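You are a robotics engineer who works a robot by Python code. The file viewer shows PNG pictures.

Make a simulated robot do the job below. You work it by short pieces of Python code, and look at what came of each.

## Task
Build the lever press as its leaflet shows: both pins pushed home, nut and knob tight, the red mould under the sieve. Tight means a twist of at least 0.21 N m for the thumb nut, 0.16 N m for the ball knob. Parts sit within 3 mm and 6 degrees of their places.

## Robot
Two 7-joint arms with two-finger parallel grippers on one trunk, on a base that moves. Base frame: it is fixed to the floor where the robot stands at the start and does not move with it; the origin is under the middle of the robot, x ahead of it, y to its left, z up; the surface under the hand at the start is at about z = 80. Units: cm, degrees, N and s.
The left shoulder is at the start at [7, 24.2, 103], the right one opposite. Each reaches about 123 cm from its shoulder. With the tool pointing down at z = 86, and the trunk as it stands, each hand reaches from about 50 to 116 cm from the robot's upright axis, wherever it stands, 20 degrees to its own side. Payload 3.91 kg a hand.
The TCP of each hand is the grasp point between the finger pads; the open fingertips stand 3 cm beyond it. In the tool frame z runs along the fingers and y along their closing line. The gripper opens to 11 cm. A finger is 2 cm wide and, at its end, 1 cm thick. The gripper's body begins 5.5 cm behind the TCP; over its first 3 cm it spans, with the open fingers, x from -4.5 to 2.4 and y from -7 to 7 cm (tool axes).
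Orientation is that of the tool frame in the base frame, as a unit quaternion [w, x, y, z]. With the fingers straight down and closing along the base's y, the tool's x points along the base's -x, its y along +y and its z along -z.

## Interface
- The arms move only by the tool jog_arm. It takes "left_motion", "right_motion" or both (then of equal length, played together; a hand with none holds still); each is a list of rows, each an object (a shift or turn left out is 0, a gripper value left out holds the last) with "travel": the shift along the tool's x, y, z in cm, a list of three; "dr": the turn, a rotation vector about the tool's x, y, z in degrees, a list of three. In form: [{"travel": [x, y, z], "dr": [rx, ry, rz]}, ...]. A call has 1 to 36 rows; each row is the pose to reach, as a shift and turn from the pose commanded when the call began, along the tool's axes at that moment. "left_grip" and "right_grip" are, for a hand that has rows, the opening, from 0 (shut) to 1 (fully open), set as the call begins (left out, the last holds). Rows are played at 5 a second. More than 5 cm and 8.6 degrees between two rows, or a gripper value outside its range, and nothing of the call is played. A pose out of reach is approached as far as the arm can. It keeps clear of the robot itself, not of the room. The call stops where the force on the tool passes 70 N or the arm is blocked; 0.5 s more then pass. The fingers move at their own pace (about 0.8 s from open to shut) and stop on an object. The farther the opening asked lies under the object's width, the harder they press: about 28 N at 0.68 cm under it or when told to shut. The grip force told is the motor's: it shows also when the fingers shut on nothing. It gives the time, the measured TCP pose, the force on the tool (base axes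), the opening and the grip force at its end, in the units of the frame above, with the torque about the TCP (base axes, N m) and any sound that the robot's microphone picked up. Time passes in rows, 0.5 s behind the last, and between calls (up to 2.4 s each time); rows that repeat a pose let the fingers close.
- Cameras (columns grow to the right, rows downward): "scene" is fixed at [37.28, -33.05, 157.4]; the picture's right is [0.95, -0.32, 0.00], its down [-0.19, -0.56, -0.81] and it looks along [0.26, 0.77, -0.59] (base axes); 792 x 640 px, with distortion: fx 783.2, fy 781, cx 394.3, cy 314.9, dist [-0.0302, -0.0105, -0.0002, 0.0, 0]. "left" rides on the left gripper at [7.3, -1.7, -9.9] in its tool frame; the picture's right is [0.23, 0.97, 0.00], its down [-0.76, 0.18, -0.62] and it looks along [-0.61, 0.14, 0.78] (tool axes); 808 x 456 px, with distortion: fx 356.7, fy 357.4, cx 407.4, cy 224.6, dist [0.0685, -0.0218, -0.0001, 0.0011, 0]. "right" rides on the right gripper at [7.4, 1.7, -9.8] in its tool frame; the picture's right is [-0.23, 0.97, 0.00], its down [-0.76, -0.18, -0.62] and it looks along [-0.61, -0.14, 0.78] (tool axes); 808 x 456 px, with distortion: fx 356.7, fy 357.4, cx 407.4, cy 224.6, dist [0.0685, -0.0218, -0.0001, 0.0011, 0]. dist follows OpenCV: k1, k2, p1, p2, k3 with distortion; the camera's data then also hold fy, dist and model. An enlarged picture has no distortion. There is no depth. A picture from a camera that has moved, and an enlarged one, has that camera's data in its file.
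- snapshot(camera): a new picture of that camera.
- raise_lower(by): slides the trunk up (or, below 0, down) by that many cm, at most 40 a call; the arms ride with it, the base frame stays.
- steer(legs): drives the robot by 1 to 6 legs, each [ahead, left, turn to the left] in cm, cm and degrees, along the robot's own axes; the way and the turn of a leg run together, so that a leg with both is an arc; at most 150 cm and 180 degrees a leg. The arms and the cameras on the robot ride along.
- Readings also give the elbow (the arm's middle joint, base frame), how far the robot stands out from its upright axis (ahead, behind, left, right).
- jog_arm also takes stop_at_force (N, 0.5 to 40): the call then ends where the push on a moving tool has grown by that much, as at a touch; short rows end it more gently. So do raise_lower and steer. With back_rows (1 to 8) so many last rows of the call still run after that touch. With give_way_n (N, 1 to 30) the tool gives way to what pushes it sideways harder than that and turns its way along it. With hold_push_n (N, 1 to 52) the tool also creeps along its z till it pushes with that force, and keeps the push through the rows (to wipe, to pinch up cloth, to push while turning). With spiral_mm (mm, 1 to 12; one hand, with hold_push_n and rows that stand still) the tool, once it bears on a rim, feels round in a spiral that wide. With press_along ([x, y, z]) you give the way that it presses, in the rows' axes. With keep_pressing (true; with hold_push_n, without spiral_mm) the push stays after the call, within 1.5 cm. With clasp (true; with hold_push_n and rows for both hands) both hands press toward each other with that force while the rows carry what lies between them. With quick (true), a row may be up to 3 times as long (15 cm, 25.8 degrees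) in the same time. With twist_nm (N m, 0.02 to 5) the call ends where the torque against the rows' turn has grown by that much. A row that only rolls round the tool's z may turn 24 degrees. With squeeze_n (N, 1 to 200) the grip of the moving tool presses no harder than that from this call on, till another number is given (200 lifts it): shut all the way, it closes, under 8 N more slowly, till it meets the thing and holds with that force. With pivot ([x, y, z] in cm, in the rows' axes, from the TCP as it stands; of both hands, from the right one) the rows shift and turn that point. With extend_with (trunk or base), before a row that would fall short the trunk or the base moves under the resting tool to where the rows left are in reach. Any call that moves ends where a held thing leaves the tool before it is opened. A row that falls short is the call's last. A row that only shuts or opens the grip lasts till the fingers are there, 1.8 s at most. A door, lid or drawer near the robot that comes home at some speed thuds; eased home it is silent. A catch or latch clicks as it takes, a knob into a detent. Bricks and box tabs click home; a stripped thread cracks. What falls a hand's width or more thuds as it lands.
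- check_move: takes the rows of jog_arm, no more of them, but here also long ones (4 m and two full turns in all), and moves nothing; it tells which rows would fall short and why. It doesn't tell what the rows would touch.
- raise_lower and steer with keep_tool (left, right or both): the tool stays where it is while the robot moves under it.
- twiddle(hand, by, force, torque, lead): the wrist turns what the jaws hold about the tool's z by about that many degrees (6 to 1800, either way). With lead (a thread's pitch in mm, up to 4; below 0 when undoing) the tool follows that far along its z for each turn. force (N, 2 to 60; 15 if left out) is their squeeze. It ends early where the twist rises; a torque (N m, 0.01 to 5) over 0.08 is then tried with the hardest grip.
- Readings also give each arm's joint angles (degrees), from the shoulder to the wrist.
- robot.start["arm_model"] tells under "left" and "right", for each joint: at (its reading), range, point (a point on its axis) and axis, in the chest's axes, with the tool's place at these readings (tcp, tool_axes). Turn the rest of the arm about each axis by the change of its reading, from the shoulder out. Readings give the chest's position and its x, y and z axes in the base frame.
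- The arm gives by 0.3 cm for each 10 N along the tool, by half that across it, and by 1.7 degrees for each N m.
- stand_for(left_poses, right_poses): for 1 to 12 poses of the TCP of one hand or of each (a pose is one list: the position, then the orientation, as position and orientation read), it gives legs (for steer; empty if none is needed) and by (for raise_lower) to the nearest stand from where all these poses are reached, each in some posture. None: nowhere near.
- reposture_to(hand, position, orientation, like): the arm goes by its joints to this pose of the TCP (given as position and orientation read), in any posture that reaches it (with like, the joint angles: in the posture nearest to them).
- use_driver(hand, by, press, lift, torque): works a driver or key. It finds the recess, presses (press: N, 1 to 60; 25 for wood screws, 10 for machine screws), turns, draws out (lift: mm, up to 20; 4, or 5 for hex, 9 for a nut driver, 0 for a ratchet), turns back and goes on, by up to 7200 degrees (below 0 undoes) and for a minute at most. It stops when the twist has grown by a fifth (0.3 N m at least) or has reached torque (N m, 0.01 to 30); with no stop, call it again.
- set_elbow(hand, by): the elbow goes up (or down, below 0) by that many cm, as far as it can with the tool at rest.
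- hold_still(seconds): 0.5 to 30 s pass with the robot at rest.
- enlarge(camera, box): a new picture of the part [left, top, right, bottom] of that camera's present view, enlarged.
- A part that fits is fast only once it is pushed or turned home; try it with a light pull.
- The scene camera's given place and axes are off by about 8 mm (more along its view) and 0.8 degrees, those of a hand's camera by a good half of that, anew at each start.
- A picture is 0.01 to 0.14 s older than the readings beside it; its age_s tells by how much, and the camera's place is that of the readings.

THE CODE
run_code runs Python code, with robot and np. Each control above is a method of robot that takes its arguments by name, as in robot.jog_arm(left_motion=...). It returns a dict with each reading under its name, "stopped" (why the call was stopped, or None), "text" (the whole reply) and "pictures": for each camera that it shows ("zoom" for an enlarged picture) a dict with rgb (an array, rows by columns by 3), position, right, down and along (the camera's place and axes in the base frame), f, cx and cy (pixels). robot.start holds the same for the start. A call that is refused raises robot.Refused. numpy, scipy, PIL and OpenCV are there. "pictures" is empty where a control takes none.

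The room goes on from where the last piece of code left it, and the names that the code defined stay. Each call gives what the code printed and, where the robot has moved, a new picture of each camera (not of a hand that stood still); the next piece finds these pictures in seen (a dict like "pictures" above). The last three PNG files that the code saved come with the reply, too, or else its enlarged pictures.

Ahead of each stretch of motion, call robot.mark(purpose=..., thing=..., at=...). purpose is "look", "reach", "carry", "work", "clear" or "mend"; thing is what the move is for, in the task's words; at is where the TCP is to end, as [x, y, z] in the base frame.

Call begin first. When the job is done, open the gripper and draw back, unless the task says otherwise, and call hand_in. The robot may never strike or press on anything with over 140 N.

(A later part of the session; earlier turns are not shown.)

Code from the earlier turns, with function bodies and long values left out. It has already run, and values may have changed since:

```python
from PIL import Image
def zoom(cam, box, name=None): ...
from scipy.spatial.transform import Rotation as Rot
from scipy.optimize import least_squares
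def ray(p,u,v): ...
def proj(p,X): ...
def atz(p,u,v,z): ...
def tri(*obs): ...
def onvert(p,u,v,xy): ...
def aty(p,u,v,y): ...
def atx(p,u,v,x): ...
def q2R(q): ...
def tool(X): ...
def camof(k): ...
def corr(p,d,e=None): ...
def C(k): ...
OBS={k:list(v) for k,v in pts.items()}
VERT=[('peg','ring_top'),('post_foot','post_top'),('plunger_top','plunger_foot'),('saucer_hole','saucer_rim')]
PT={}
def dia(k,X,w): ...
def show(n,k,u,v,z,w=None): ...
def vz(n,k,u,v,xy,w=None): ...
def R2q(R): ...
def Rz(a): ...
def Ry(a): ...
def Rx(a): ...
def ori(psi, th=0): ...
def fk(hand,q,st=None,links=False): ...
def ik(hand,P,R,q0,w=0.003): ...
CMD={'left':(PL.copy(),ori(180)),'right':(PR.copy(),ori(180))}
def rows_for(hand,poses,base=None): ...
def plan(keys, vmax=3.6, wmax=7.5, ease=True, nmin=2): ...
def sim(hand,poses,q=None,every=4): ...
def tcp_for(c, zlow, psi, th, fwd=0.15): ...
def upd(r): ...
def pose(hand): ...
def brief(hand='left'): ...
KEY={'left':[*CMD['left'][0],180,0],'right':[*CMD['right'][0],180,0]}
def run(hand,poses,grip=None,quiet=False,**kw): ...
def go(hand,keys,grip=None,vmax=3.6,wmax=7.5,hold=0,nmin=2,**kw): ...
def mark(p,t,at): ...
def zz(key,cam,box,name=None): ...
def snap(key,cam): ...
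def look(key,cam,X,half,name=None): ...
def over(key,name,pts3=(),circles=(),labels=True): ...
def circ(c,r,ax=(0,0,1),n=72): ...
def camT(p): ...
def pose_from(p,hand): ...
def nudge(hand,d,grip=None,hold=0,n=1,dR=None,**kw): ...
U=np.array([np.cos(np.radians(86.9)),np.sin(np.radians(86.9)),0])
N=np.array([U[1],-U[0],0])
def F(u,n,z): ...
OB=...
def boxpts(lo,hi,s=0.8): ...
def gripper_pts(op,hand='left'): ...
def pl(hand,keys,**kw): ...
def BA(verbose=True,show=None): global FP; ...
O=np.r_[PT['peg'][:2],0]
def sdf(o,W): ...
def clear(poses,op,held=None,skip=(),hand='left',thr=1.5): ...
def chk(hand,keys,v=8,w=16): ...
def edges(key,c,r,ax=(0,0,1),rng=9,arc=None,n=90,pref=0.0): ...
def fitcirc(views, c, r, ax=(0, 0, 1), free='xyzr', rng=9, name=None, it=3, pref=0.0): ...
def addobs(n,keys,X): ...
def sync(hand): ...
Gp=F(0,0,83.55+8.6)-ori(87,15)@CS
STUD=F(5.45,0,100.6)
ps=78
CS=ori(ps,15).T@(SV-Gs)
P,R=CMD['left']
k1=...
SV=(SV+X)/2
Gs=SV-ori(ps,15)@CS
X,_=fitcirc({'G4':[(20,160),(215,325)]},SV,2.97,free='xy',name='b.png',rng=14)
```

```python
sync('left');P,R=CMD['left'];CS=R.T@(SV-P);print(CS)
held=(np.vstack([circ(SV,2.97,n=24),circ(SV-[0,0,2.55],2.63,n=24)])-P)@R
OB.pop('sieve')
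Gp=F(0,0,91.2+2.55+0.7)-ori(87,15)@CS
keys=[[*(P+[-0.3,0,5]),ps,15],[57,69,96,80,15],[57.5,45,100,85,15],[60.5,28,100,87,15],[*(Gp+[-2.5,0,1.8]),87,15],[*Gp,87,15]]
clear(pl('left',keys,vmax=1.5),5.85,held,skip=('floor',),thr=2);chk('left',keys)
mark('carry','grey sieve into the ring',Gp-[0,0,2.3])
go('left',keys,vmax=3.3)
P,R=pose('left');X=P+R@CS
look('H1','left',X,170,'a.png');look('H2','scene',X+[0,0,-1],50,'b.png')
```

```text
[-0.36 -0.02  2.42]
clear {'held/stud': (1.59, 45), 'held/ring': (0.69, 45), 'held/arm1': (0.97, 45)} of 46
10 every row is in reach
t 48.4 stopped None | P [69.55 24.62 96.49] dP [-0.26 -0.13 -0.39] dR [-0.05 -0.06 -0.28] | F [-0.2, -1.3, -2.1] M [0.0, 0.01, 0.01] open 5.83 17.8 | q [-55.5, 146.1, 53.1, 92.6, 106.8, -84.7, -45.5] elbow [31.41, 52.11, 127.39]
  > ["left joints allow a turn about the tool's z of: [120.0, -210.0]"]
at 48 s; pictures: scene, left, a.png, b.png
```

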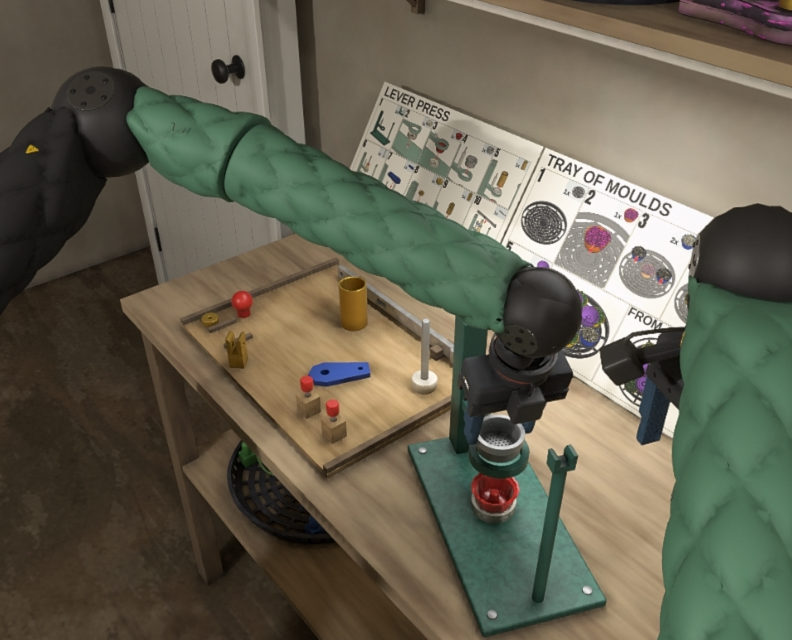

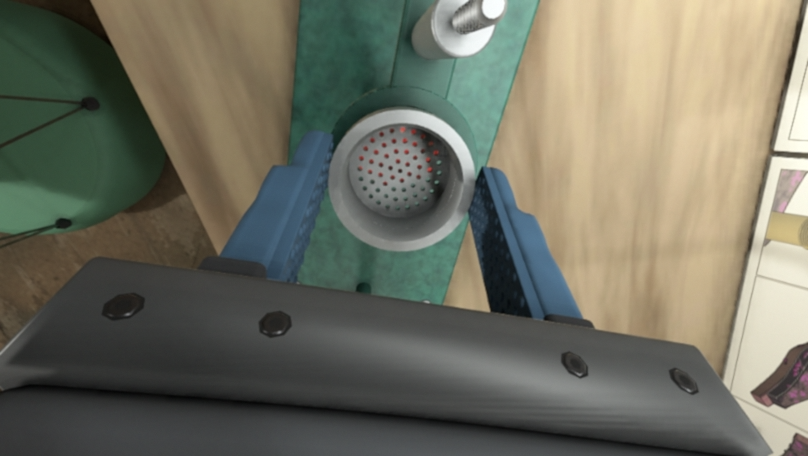

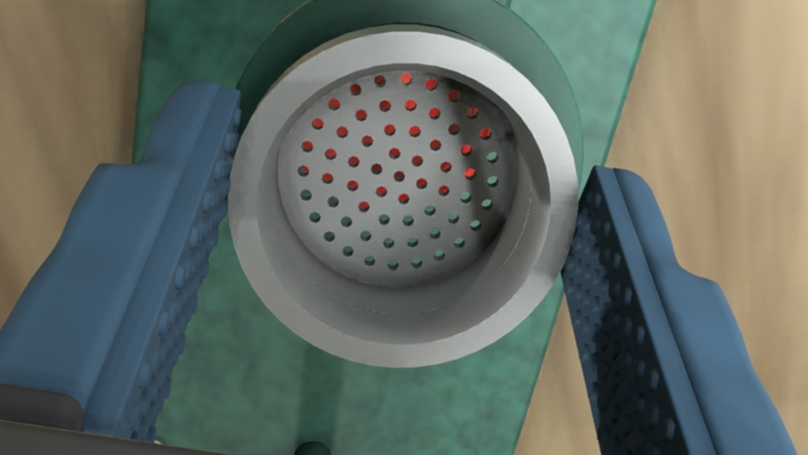

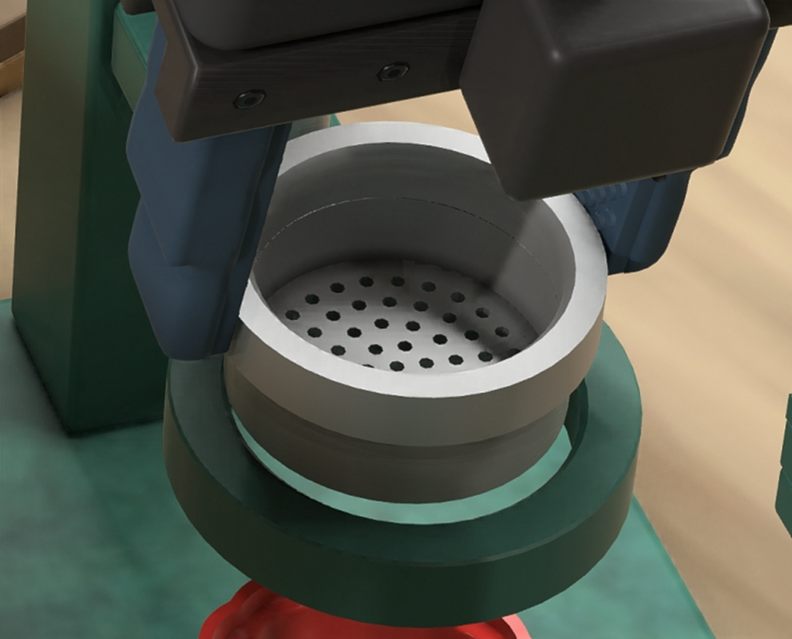

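```python
zz('H3','left',[310,0,560,141])
Xv,_=fitcirc({'H1':[(215,325),(20,60)],'H2':[(-150,20),(80,120)]},X,2.97,name='a.png',rng=14)
Xr,rr=fitcirc({'H1':[(15,60),(120,150)],'s6':[(0,70),(140,180)],'F2':[(0,40),(150,180)]},PT['ring_top'],3.63,name='b.png',rng=14)
over('H3','c.png',[STUD,STUD-[0,0,2.46]],[(STUD-[0,0,2.5],0.9)])
print(Xv-Xr)
```

```text
circle [69.492, 25.136, 94.105, 2.968] mad 0.005 59
circle [69.823, 25.029, 91.339, 3.591] mad 0.010 55
[-0.33  0.11  2.77]
at 48 s; pictures: a.png, b.png, c.png
```

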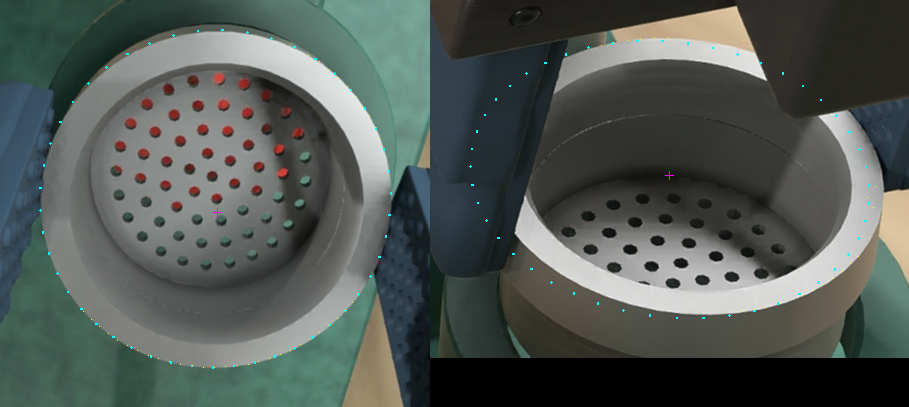

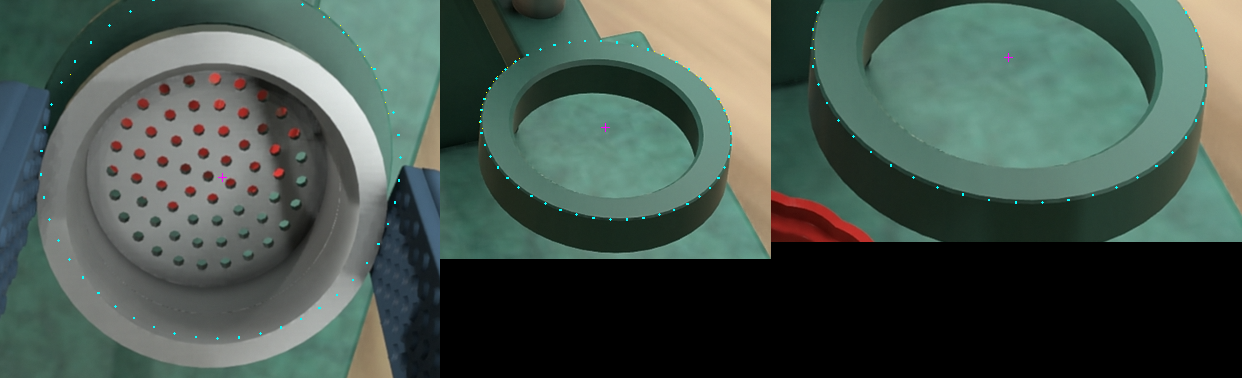

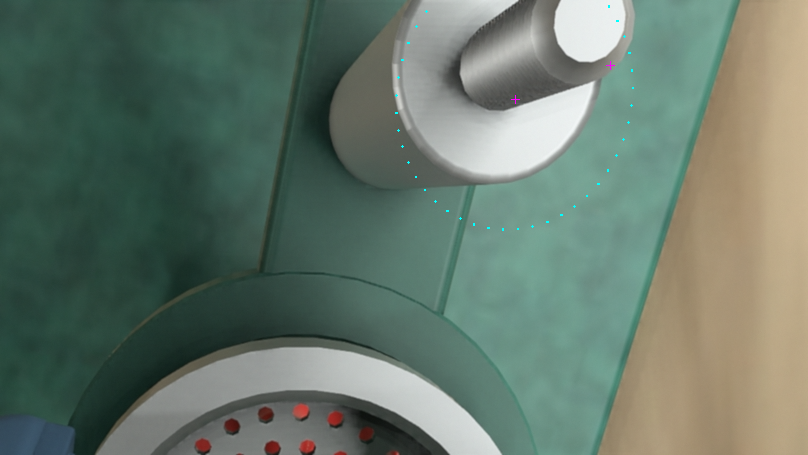

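```python
OBS['stud_top']=[('s5',439,485),('s4',745,400),('H3',591,23)];OBS['stud_sh']=[('s5',431,575),('H3',502,65)];VERT.append(('stud_top','stud_sh'))
OBS['nut']=[('s1',153,288),('G3',145,287)]
addobs('ring_top',['s6','H1'],Xr)
BA(show=['stud_top','stud_sh','ring_top','peg','nut','col_hole','post_top'])
P,R=CMD['left'];e=Xr-Xv
run('left',[(P+np.array([e[0]*a,e[1]*a,z]),R) for a,z in ((0.8,-0.05),(1,-0.15),(1,-0.45),(1,-0.8),(1,-1.2),(1,-1.55),(1,-1.8),(1,-2.0),(1,-2.2))],stop_at_force=6)
look('H4','scene',F(0,0,92),50,'b.png')
```

```text
cost 28.5 FP [0.97 0.05 2.96] ('scene', [0.17, 0.13, -1.97, 0.77, -0.36, -0.09]) ('left', [0.13, -0.01, 0.08, -0.11, -0.04, 0.13]) ('right', [0.15, 0.49, 0.9, -0.7, -0.32, 0.48])
PE {4: [0.02, 0.01, 0.0, 0.0, 0.05, -0.04], 8: [-0.01, 0.01, -0.0, -0.01, -0.02, 0.01], 15: [0.0, 0.0, 0.0, -0.0, 0.01, 0.0], 18: [0.1, 0.06, 0.01, 0.01, -0.09, 0.06]}
stud_top [ 70.1   30.61 100.51]
stud_sh [70.09 30.63 98.05]
ring_top [69.84 25.   91.4 ]
peg [69.81 25.01 81.74]
nut [41.13 76.6  82.38]
col_hole [ 69.21  36.06 104.36]
post_top [ 68.97  10.95 102.02]
[('ring_top', 'H1', [-3.3, -1.1])]
t 50.0 stopped stopped in row 5 (left hand): the force on the tool changed by as much as was asked; the commanded pose now lies on the row's line, as far along as the tool got | P [69.82 24.64 96.44] dP [-0.33 -0.    1.76] dR [ 0.12  0.24 -0.07] | F [-2.3, 1.2, -0.5] M [0.06, 0.08, 0.06] open 5.83 17.1 | q [-56.3, 146.2, 53.7, 92.0, 106.4, -85.2, -45.6] elbow [32.16, 52.01, 126.73]
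  > ["left joints allow a turn about the tool's z of: [120.0, -210.0]", "stopped in row 5 (left hand): the force on the tool changed by as much as was asked; the commanded pose now lies on the row's line, as far along as the tool got"]
at 50 s; pictures: scene, left, b.png
```

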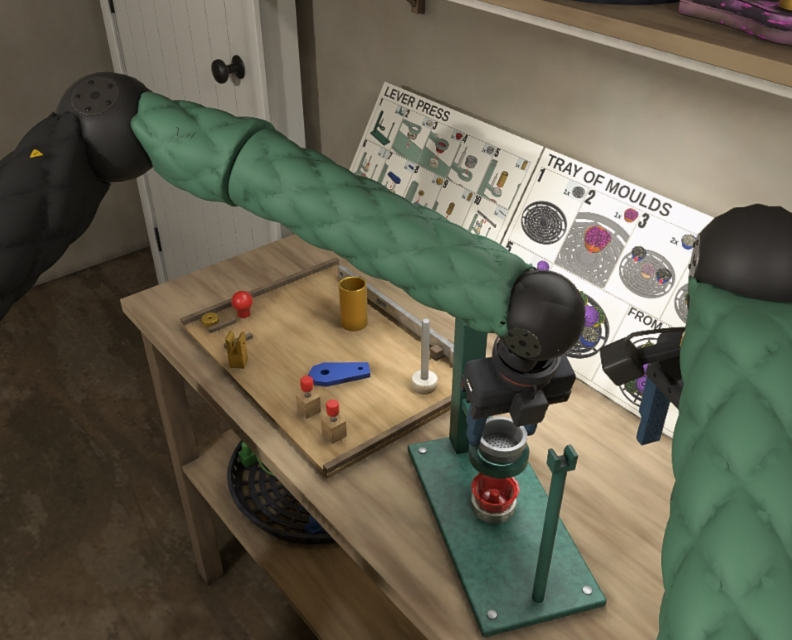

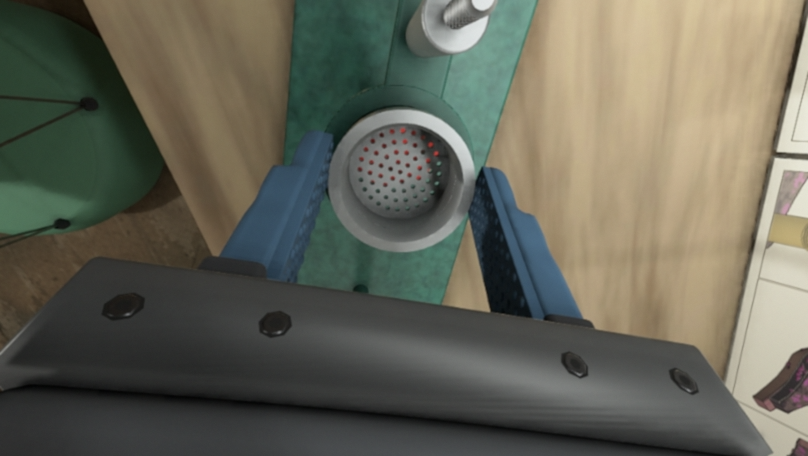

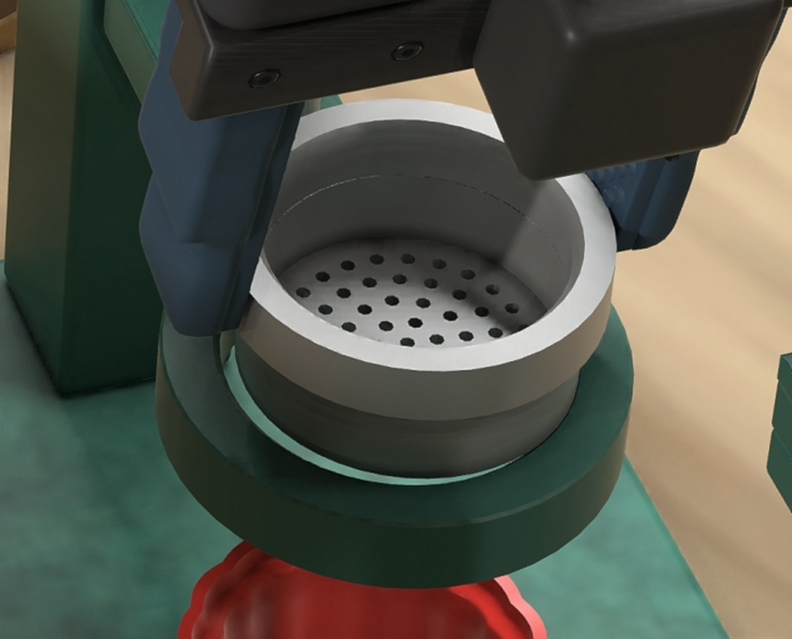

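```python
zz('H5','left',[290,60,510,270])
Xv,_=fitcirc({'H5':[(215,325),(20,60)],'H4':[(-150,20),(80,120)]},Xv+[0.3,0,0],2.97,name='a.png',rng=14)
Xr,rr=fitcirc({'H5':[(25,65),(115,150)],'H4':[(-20,15),(170,200)],'s6':[(0,70),(140,180)]},Xr,3.6,name='b.png',rng=14)
print(Xv-Xr)
over('H5','c.png',[Xr,Xv],[(Xr,3.6),(Xv,2.97)])
```

```text
circle [69.768, 24.939, 93.99, 2.911] mad 0.011 70
circle [69.716, 24.89, 91.511, 3.593] mad 0.009 70
[0.05 0.05 2.48]
at 50 s; pictures: a.png, b.png, c.png
```

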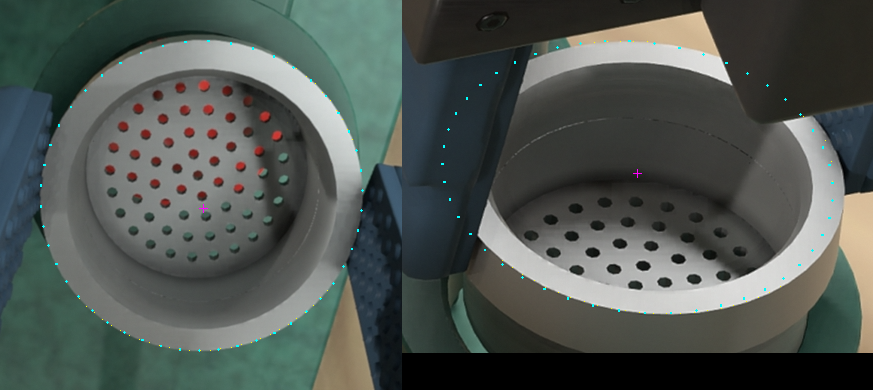

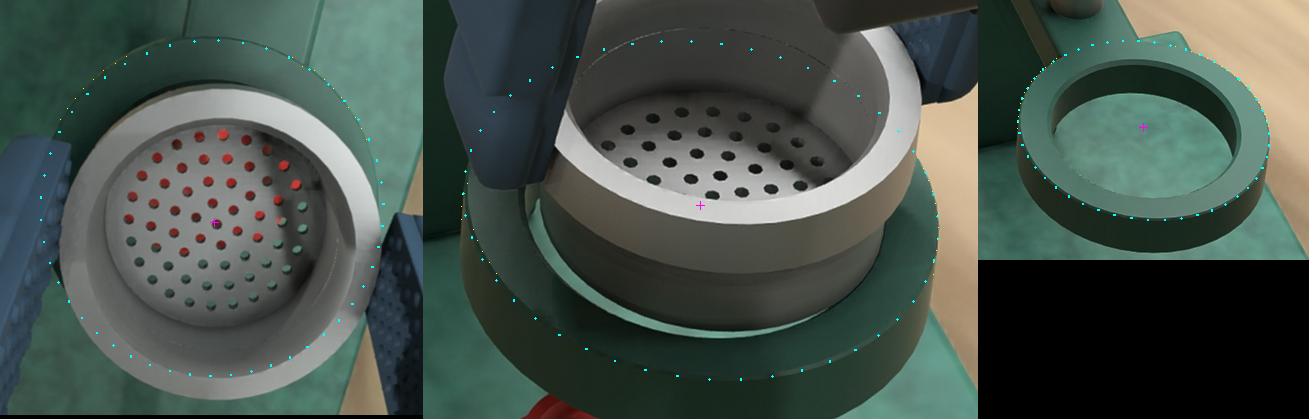

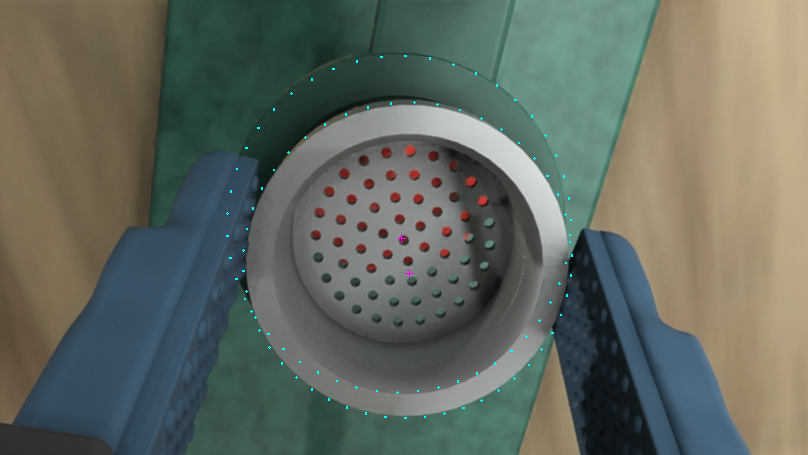

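```python
P,R=CMD['left']
run('left',[(P+np.array([-0.13,0.04,z]),R) for z in (0,-0.2,-0.5,-0.8,-1.15,-1.45,-1.7,-1.9,-2.1)],stop_at_force=9)
look('H6','scene',F(0,0,92),50,'b.png')
```

```text
t 51.5 stopped stopped in row 5 (left hand): the force on the tool changed by as much as was asked; the commanded pose now lies on the row's line, as far along as the tool got | P [69.91 24.79 95.8 ] dP [0.22 0.11 1.46] dR [0.45 0.22 0.01] | F [-0.7, 3.6, -1.6] M [0.14, 0.12, 0.01] open 5.81 17.4 | q [-56.3, 146.2, 53.3, 92.3, 106.2, -85.0, -45.3] elbow [32.16, 52.01, 126.73]
  > ["left joints allow a turn about the tool's z of: [120.0, -210.0]", "stopped in row 5 (left hand): the force on the tool changed by as much as was asked; the commanded pose now lies on the row's line, as far along as the tool got"]
at 51 s; pictures: scene, left, b.png
```

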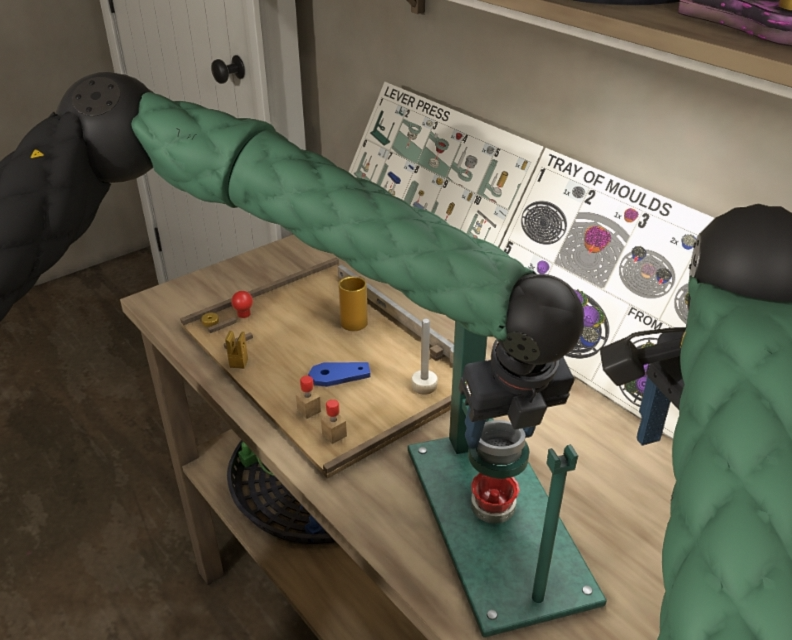

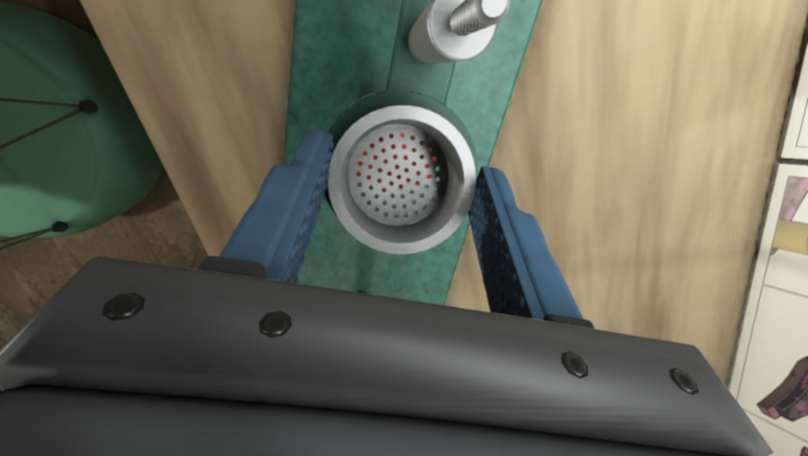

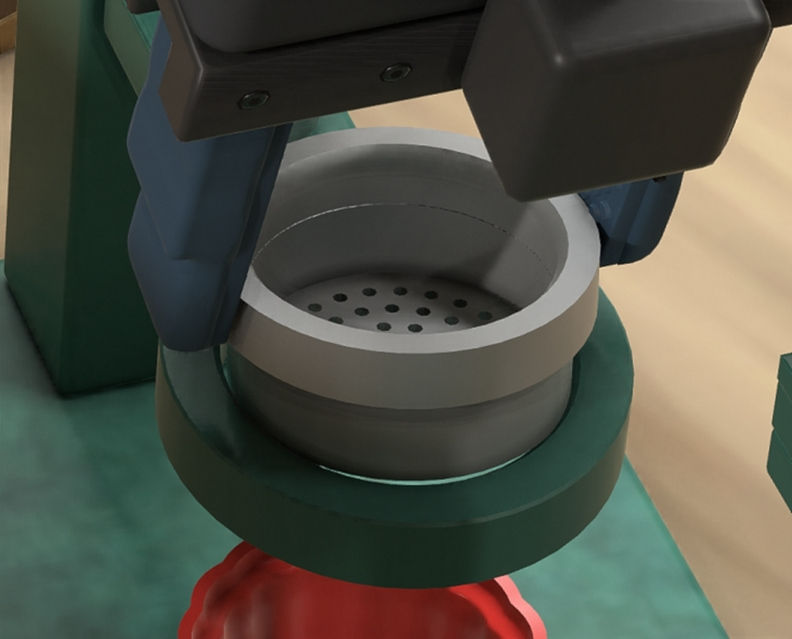

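```python
def fitcirc3(views,c,r,ax=(0,0,1),rng=9,name=None,it=3,fixr=True):
    c=np.array(c,float);ax=np.array(ax,float)/np.linalg.norm(ax)
    a=np.cross(ax,[1,0,0] if abs(ax[0])<.9 else [0,1,0]);a/=np.linalg.norm(a);b=np.cross(ax,a)
    x=np.r_[c,0,0,r];A=lambda x:(ax+x[3]*a+x[4]*b)/np.linalg.norm(ax+x[3]*a+x[4]*b)
    for k in range(it):
        E={key:edges(key,x[:3],x[5],A(x),rng if k==0 else max(3,rng/2),arc) for key,arc in views.items()}
        RY={key:[ray(C(key),u,v) for u,v in E[key]] for key in E}
        def res(z):
            out=[];n=A(z)
            for key in E:
                o=RY[key][0][0];D=np.array([d for _,d in RY[key]]);t=((z[:3]-o)@n)/(D@n);X=o+D*t[:,None]
                out+=list(np.linalg.norm(X-z[:3],axis=1)-z[5])
            return np.r_[out,(z[5]-r)*(1 if fixr else 0)]
        s=least_squares(res,x,loss='cauchy',f_scale=0.02);x=s.x
    n=A(x);print('circle',x[:3].round(3).tolist(),'r %.3f'%x[5],'axis',n.round(3).tolist(),'mad %.3f'%np.median(np.abs(s.fun)),len(s.fun))
    if name:
        ims=[]
        for key in views:
            over(key,name,[x[:3]],[(x[:3],x[5],n)]);im=Image.open(name).copy()
            uv=proj(C(key),circ(x[:3],x[5],n));lo=np.maximum(uv.min(0)-40,0);hi=np.minimum(uv.max(0)+40,im.size)
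            ims.append(im.crop((*lo.astype(int),*hi.astype(int))))
        o=Image.new('RGB',(sum(i.width for i in ims),max(i.height for i in ims)));w=0
        for i in ims: o.paste(i,(w,0));w+=i.width
        o.save(name)
    return x[:3],x[5],n
zz('H7','left',[290,60,510,270],'c.png')
Xv,r_,nv=fitcirc3({'H7':[(215,325),(20,160)],'H6':[(-160,20),(80,120)]},[69.75,25.3,93.5],2.95,ax=(0,0.17,1),name='a.png',rng=16,it=4)
print('bottom centre',Xv-nv*2.55,'tilt',np.degrees(np.arccos(nv[2])))
fitcirc3({'H5':[(215,325),(20,160)],'H4':[(-160,20),(80,120)]},[69.77,25,94.0],2.95,rng=10)
fitcirc3({'H1':[(215,325),(20,160)],'H2':[(-160,20),(80,120)]},[69.5,25.13,94.1],2.95,rng=10)
# ring from the close views taken under it
for k in ('F4','C3'): fitcirc({k:[(-90,60)]},[69.8,25,91.25],3.6,free='xyz',rng=6)
```

```text
circle [69.862, 25.268, 93.538] r 2.934 axis [0.009, 0.158, 0.987] mad 0.004 114
bottom centre [69.84 24.86 91.02] tilt 9.123299729219115
circle [69.794, 24.939, 93.965] r 2.933 axis [0.039, -0.004, 0.999] mad 0.010 102
circle [69.607, 25.092, 94.196] r 2.958 axis [0.027, -0.009, 1.0] mad 0.006 101
circle [69.919, 24.897, 91.313, 3.6] mad 0.006 38
circle [69.798, 24.836, 91.259, 3.6] mad 0.006 28
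at 51 s; pictures: c.png, a.png
```

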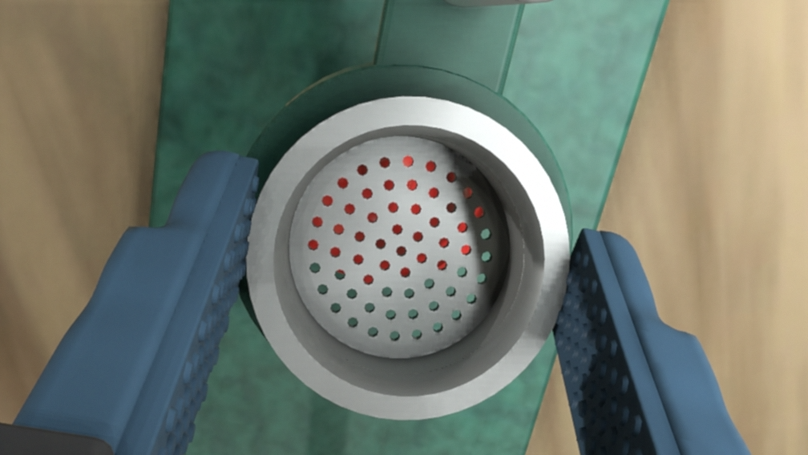

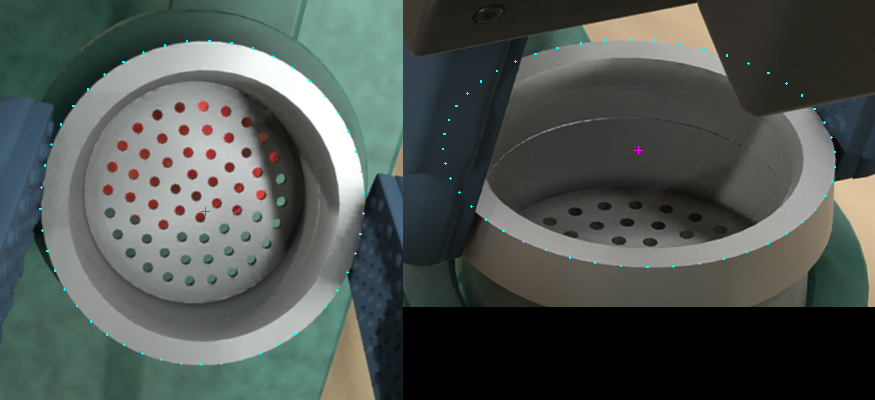

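```python
def about(P,R,piv,rv,d=(0,0,0),n=4):
    out=[]
    for i in range(1,n+1):
        a=i/n;Q=Rot.from_rotvec(np.radians(rv)*a).as_matrix();out.append((piv+Q@(P-piv)+np.array(d)*a,Q@R))
    return out
sync('left');P,R=CMD['left']
B=Xv-nv*2.55;rv=np.cross(nv,[0,0,1]);rv=rv/np.linalg.norm(rv)*np.degrees(np.arccos(nv[2]));print(rv)
mark('mend','grey sieve',[69.8,24.2,94.5])
ps_=about(P,R,B,rv,(0,0.13,0.05),5);clear(ps_[-1:],5.85,skip=('floor',))
run('left',ps_+ps_[-1:]*2,stop_at_force=8)
KEY['left'][4]=24
look('H8','scene',F(0,0,92),50,'b.png');zz('H9','left',[290,60,510,270],'c.png')
Xv,r_,nv=fitcirc3({'H9':[(215,325),(20,160)],'H8':[(-160,20),(80,120)]},B+[0,0.13,2.6],2.95,name='a.png',rng=16,it=4)
```

```text
[ 9.11 -0.54  0.  ]
clear {'finger/ring': (1.4, 0)} of 1
t 53.3 stopped stopped in row 7 (left hand): the force on the tool changed by as much as was asked; the commanded pose now lies on the row's line, as far along as the tool got | P [69.8  24.13 95.97] dP [-0.04 -0.05  0.21] dR [-0.4  -0.26 -0.38] | F [0.4, 0.7, -0.7] M [-0.03, -0.03, -0.02] open 5.81 16.9 | q [-61.9, 146.0, 61.6, 92.6, 96.1, -95.8, -41.8] elbow [34.22, 51.75, 123.04]
  > ["left joints allow a turn about the tool's z of: [130.0, -210.0]", "stopped in row 7 (left hand): the force on the tool changed by as much as was asked; the commanded pose now lies on the row's line, as far along as the tool got"]
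circle [69.864, 24.821, 93.881] r 2.919 axis [-0.023, -0.034, 0.999] mad 0.004 99
at 53 s; pictures: scene, left, b.png, c.png, a.png
```

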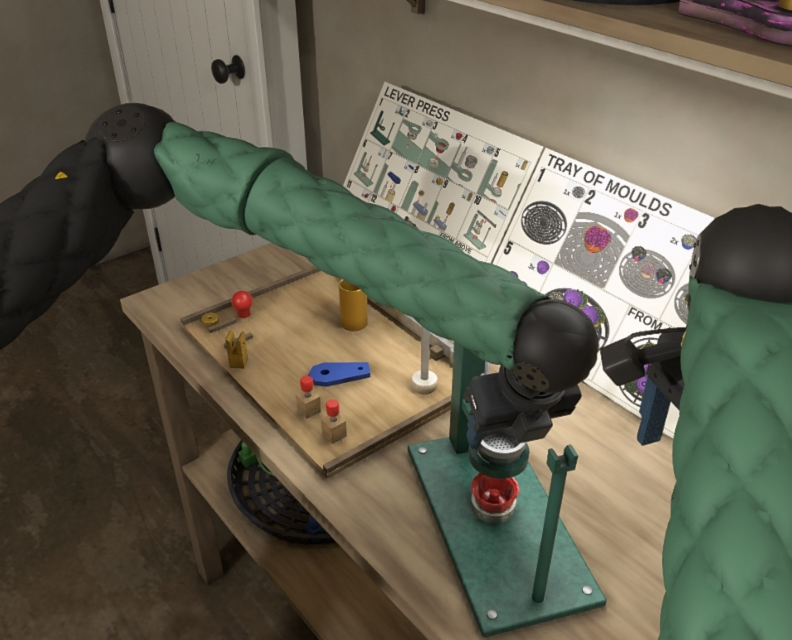

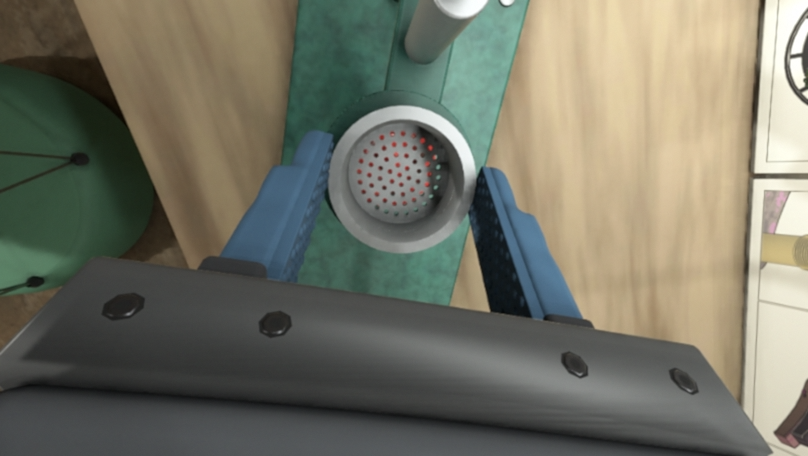

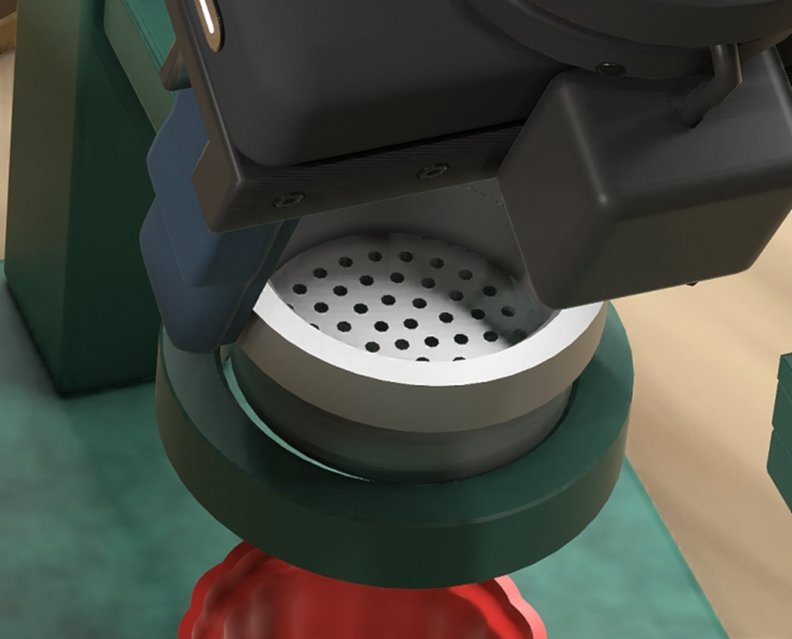

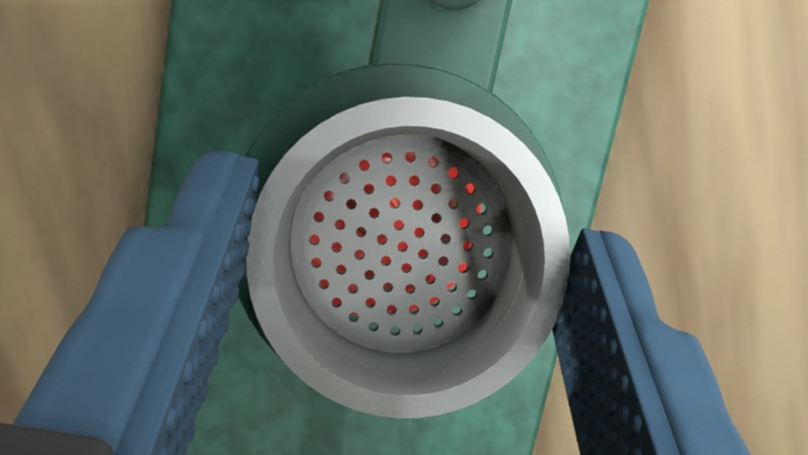

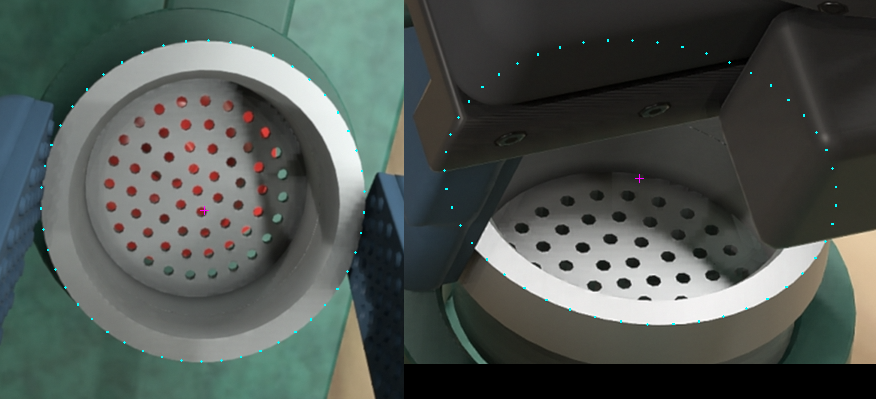

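```python
c1,r1=fitcirc({'F2':[(20,160)],'s6':[(20,160)]},[69.82,25.0,90.0],2.66,free='xyr',rng=8,name='a.png')
c2,r2=fitcirc({'F2':[(200,340)],'s6':[(200,340)]},[69.82,25.0,91.2],2.66,free='xy',rng=6,name='b.png')
look('H10','scene',F(0,0,91.6),34);over('H10','c.png',[],[(np.array([69.82,25.0,91.2]),2.68),(Xv-nv*2.55,2.6,nv)])
```

```text
circle [69.863, 25.141, 90.0, 2.676] mad 0.006 58
circle [69.821, 25.089, 91.2, 2.66] mad 0.009 56
at 53 s; pictures: a.png, b.png, c.png
```

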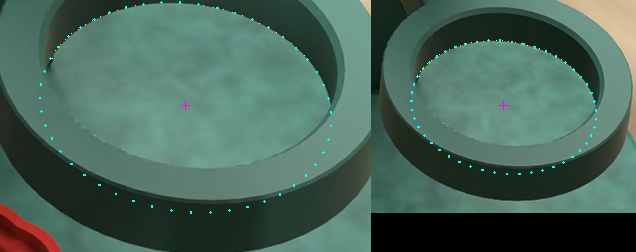

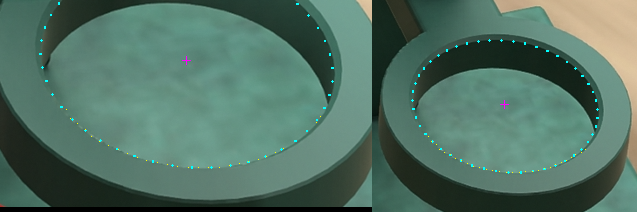

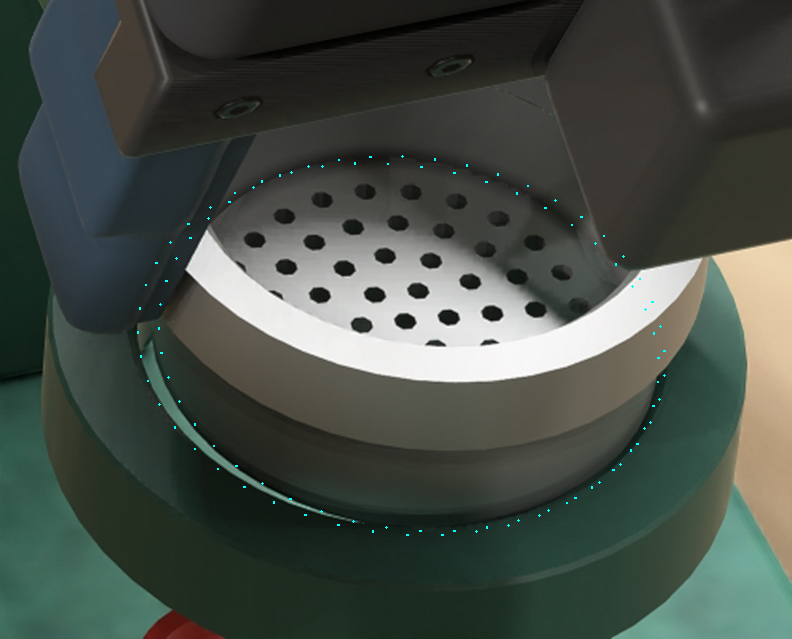

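```python
P,R=CMD['left']
run('left',[(P+np.array([-0.06*a,0.15*a,z]),R) for a,z in ((0.6,-0.1),(1,-0.3),(1,-0.55),(1,-0.8),(1,-1.1),(1,-1.35),(1,-1.55),(1,-1.75),(1,-1.9))],stop_at_force=10)
look('H11','scene',F(0,0,92),45,'b.png');zz('H12','left',[290,60,510,270],'c.png')
```

```text
t 56.0 stopped stopped in row 9 (left hand): the force on the tool changed by as much as was asked; the commanded pose now lies on the row's line, as far along as the tool got | P [69.79 24.22 94.62] dP [ 0.05 -0.06  0.55] dR [-0.47 -0.22 -0.2 ] | F [1.1, -0.5, -0.1] M [-0.03, -0.07, -0.01] open 5.81 16.6 | q [-62.4, 145.9, 60.9, 93.0, 95.6, -94.6, -41.3] elbow [33.77, 51.8, 122.87]
  > ["left joints allow a turn about the tool's z of: [130.0, -210.0]", "stopped in row 9 (left hand): the force on the tool changed by as much as was asked; the commanded pose now lies on the row's line, as far along as the tool got"]
at 56 s; pictures: scene, left, b.png, c.png
```

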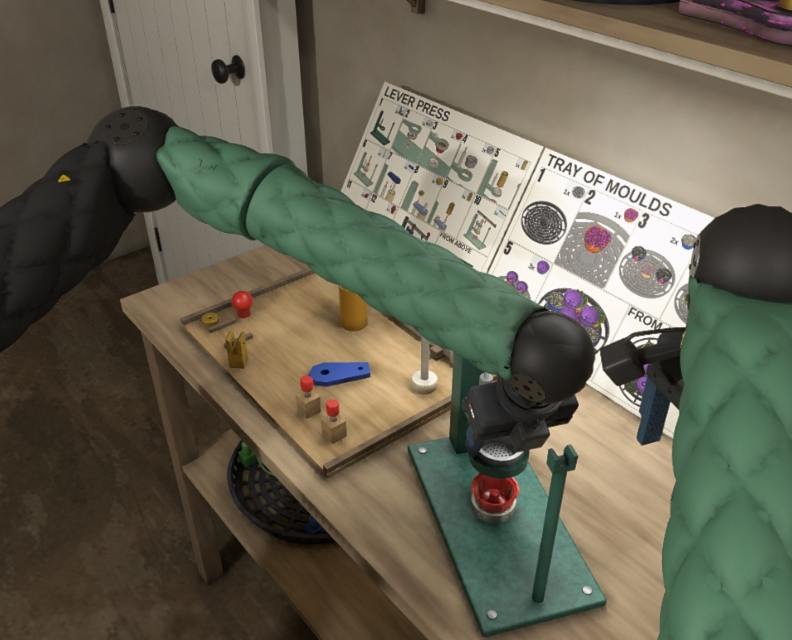

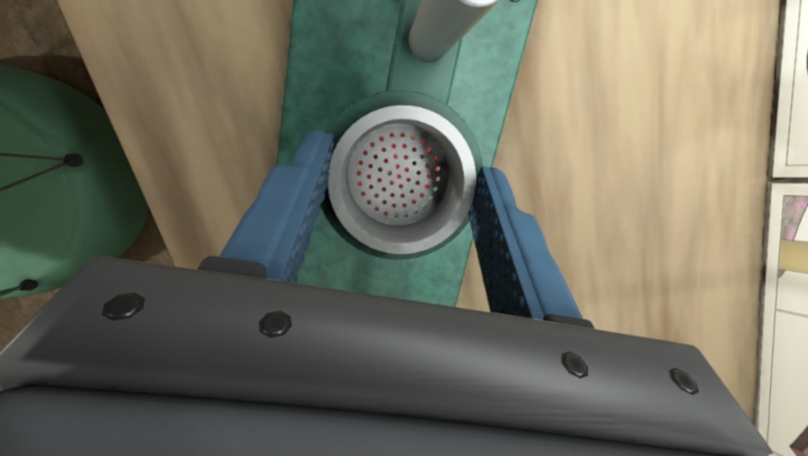

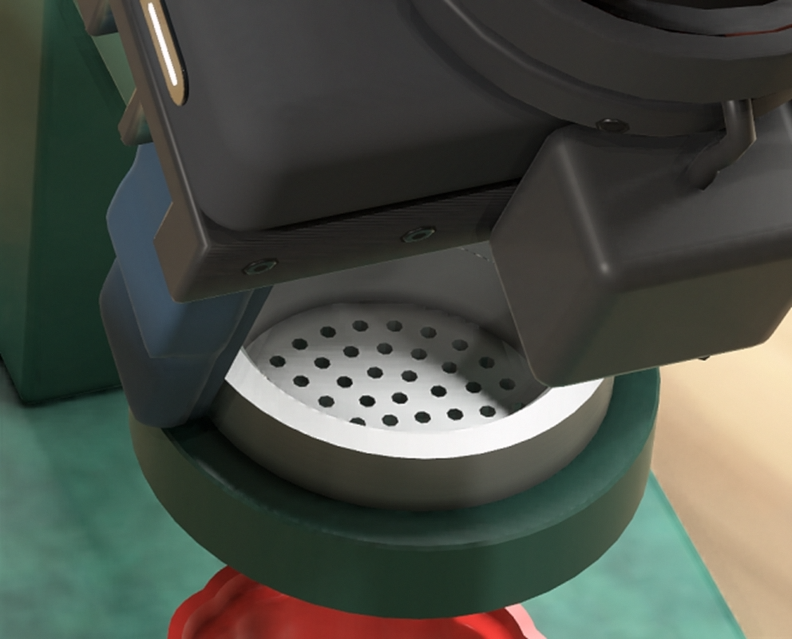

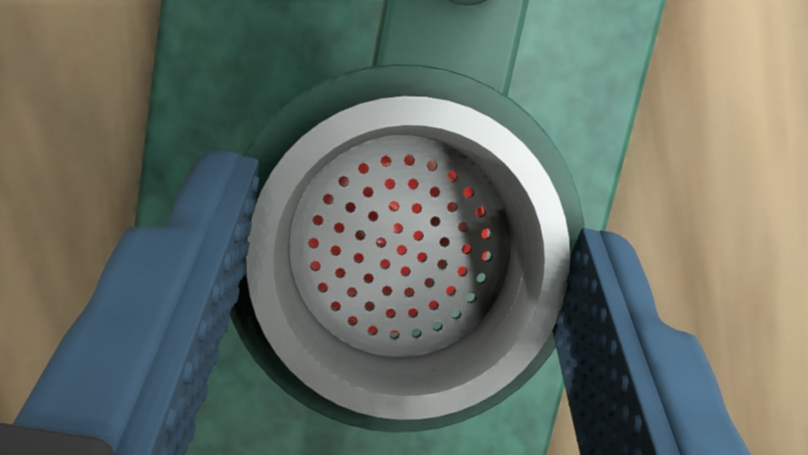

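```python
OB['sieve']=('c',O,2.98,91,92.3)
sync('left');P,R=CMD['left']
BT=PT['barrel_top'].copy();pb=130
Gb=BT+[0,0,0.0]
k1=[[*(P+[0,-0.5,4]),87,22],[64,26,104,90,18],[59,45,104,105,10],[63,66,99,125,2],[*(Gb+[0,0,7]),pb,0],[*(Gb+[0,0,5]),pb,0]]
clear(pl('left',k1,vmax=1.5),7.0,skip=('floor',),thr=2);chk('left',k1)
mark('clear','grey sieve',P+[0,-0.5,4])
run('left',[(P,R)]*2,grip=0.62,quiet=True)
mark('reach','brass barrel',Gb)
go('left',k1,vmax=3.4)
look('I1','left',BT,130);look('I2','scene',F(0,0,92),45,'b.png');snap('I0','left')
X,_=fitcirc({'I1':[(180,360)],'s2':[(0,180)]},BT,2.27,name='a.png',rng=10)
Xs,rs=fitcirc({'I2':[(20,160),(200,340)]},F(0,0,92.25),2.95,free='xyr',name='c.png',rng=10)
```

```text
clear {'finger/ring': (1.1, 0), 'finger/sieve': (0.56, 0)} of 43
9 every row is in reach
  > ["left joints allow a turn about the tool's z of: [130.0, -210.0]"]
t 61.6 stopped None | P [64.18 69.24 93.88] dP [ 0.06  0.09 -0.02] dR [ 0.    0.   -0.16] | F [0.4, -0.7, 0.6] M [0.03, -0.01, 0.0] open 6.81 0.0 | q [-50.3, 115.0, 45.7, 79.9, 106.4, -85.3, -42.1] elbow [12.97, 72.08, 116.78]
  > ["left joints allow a turn about the tool's z of: [130.0, -220.0]"]
circle [64.056, 69.078, 88.793, 2.196] mad 0.022 80
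circle [69.87, 25.176, 92.25, 2.963] mad 0.004 62
at 62 s; pictures: scene, left, b.png, a.png, c.png
```

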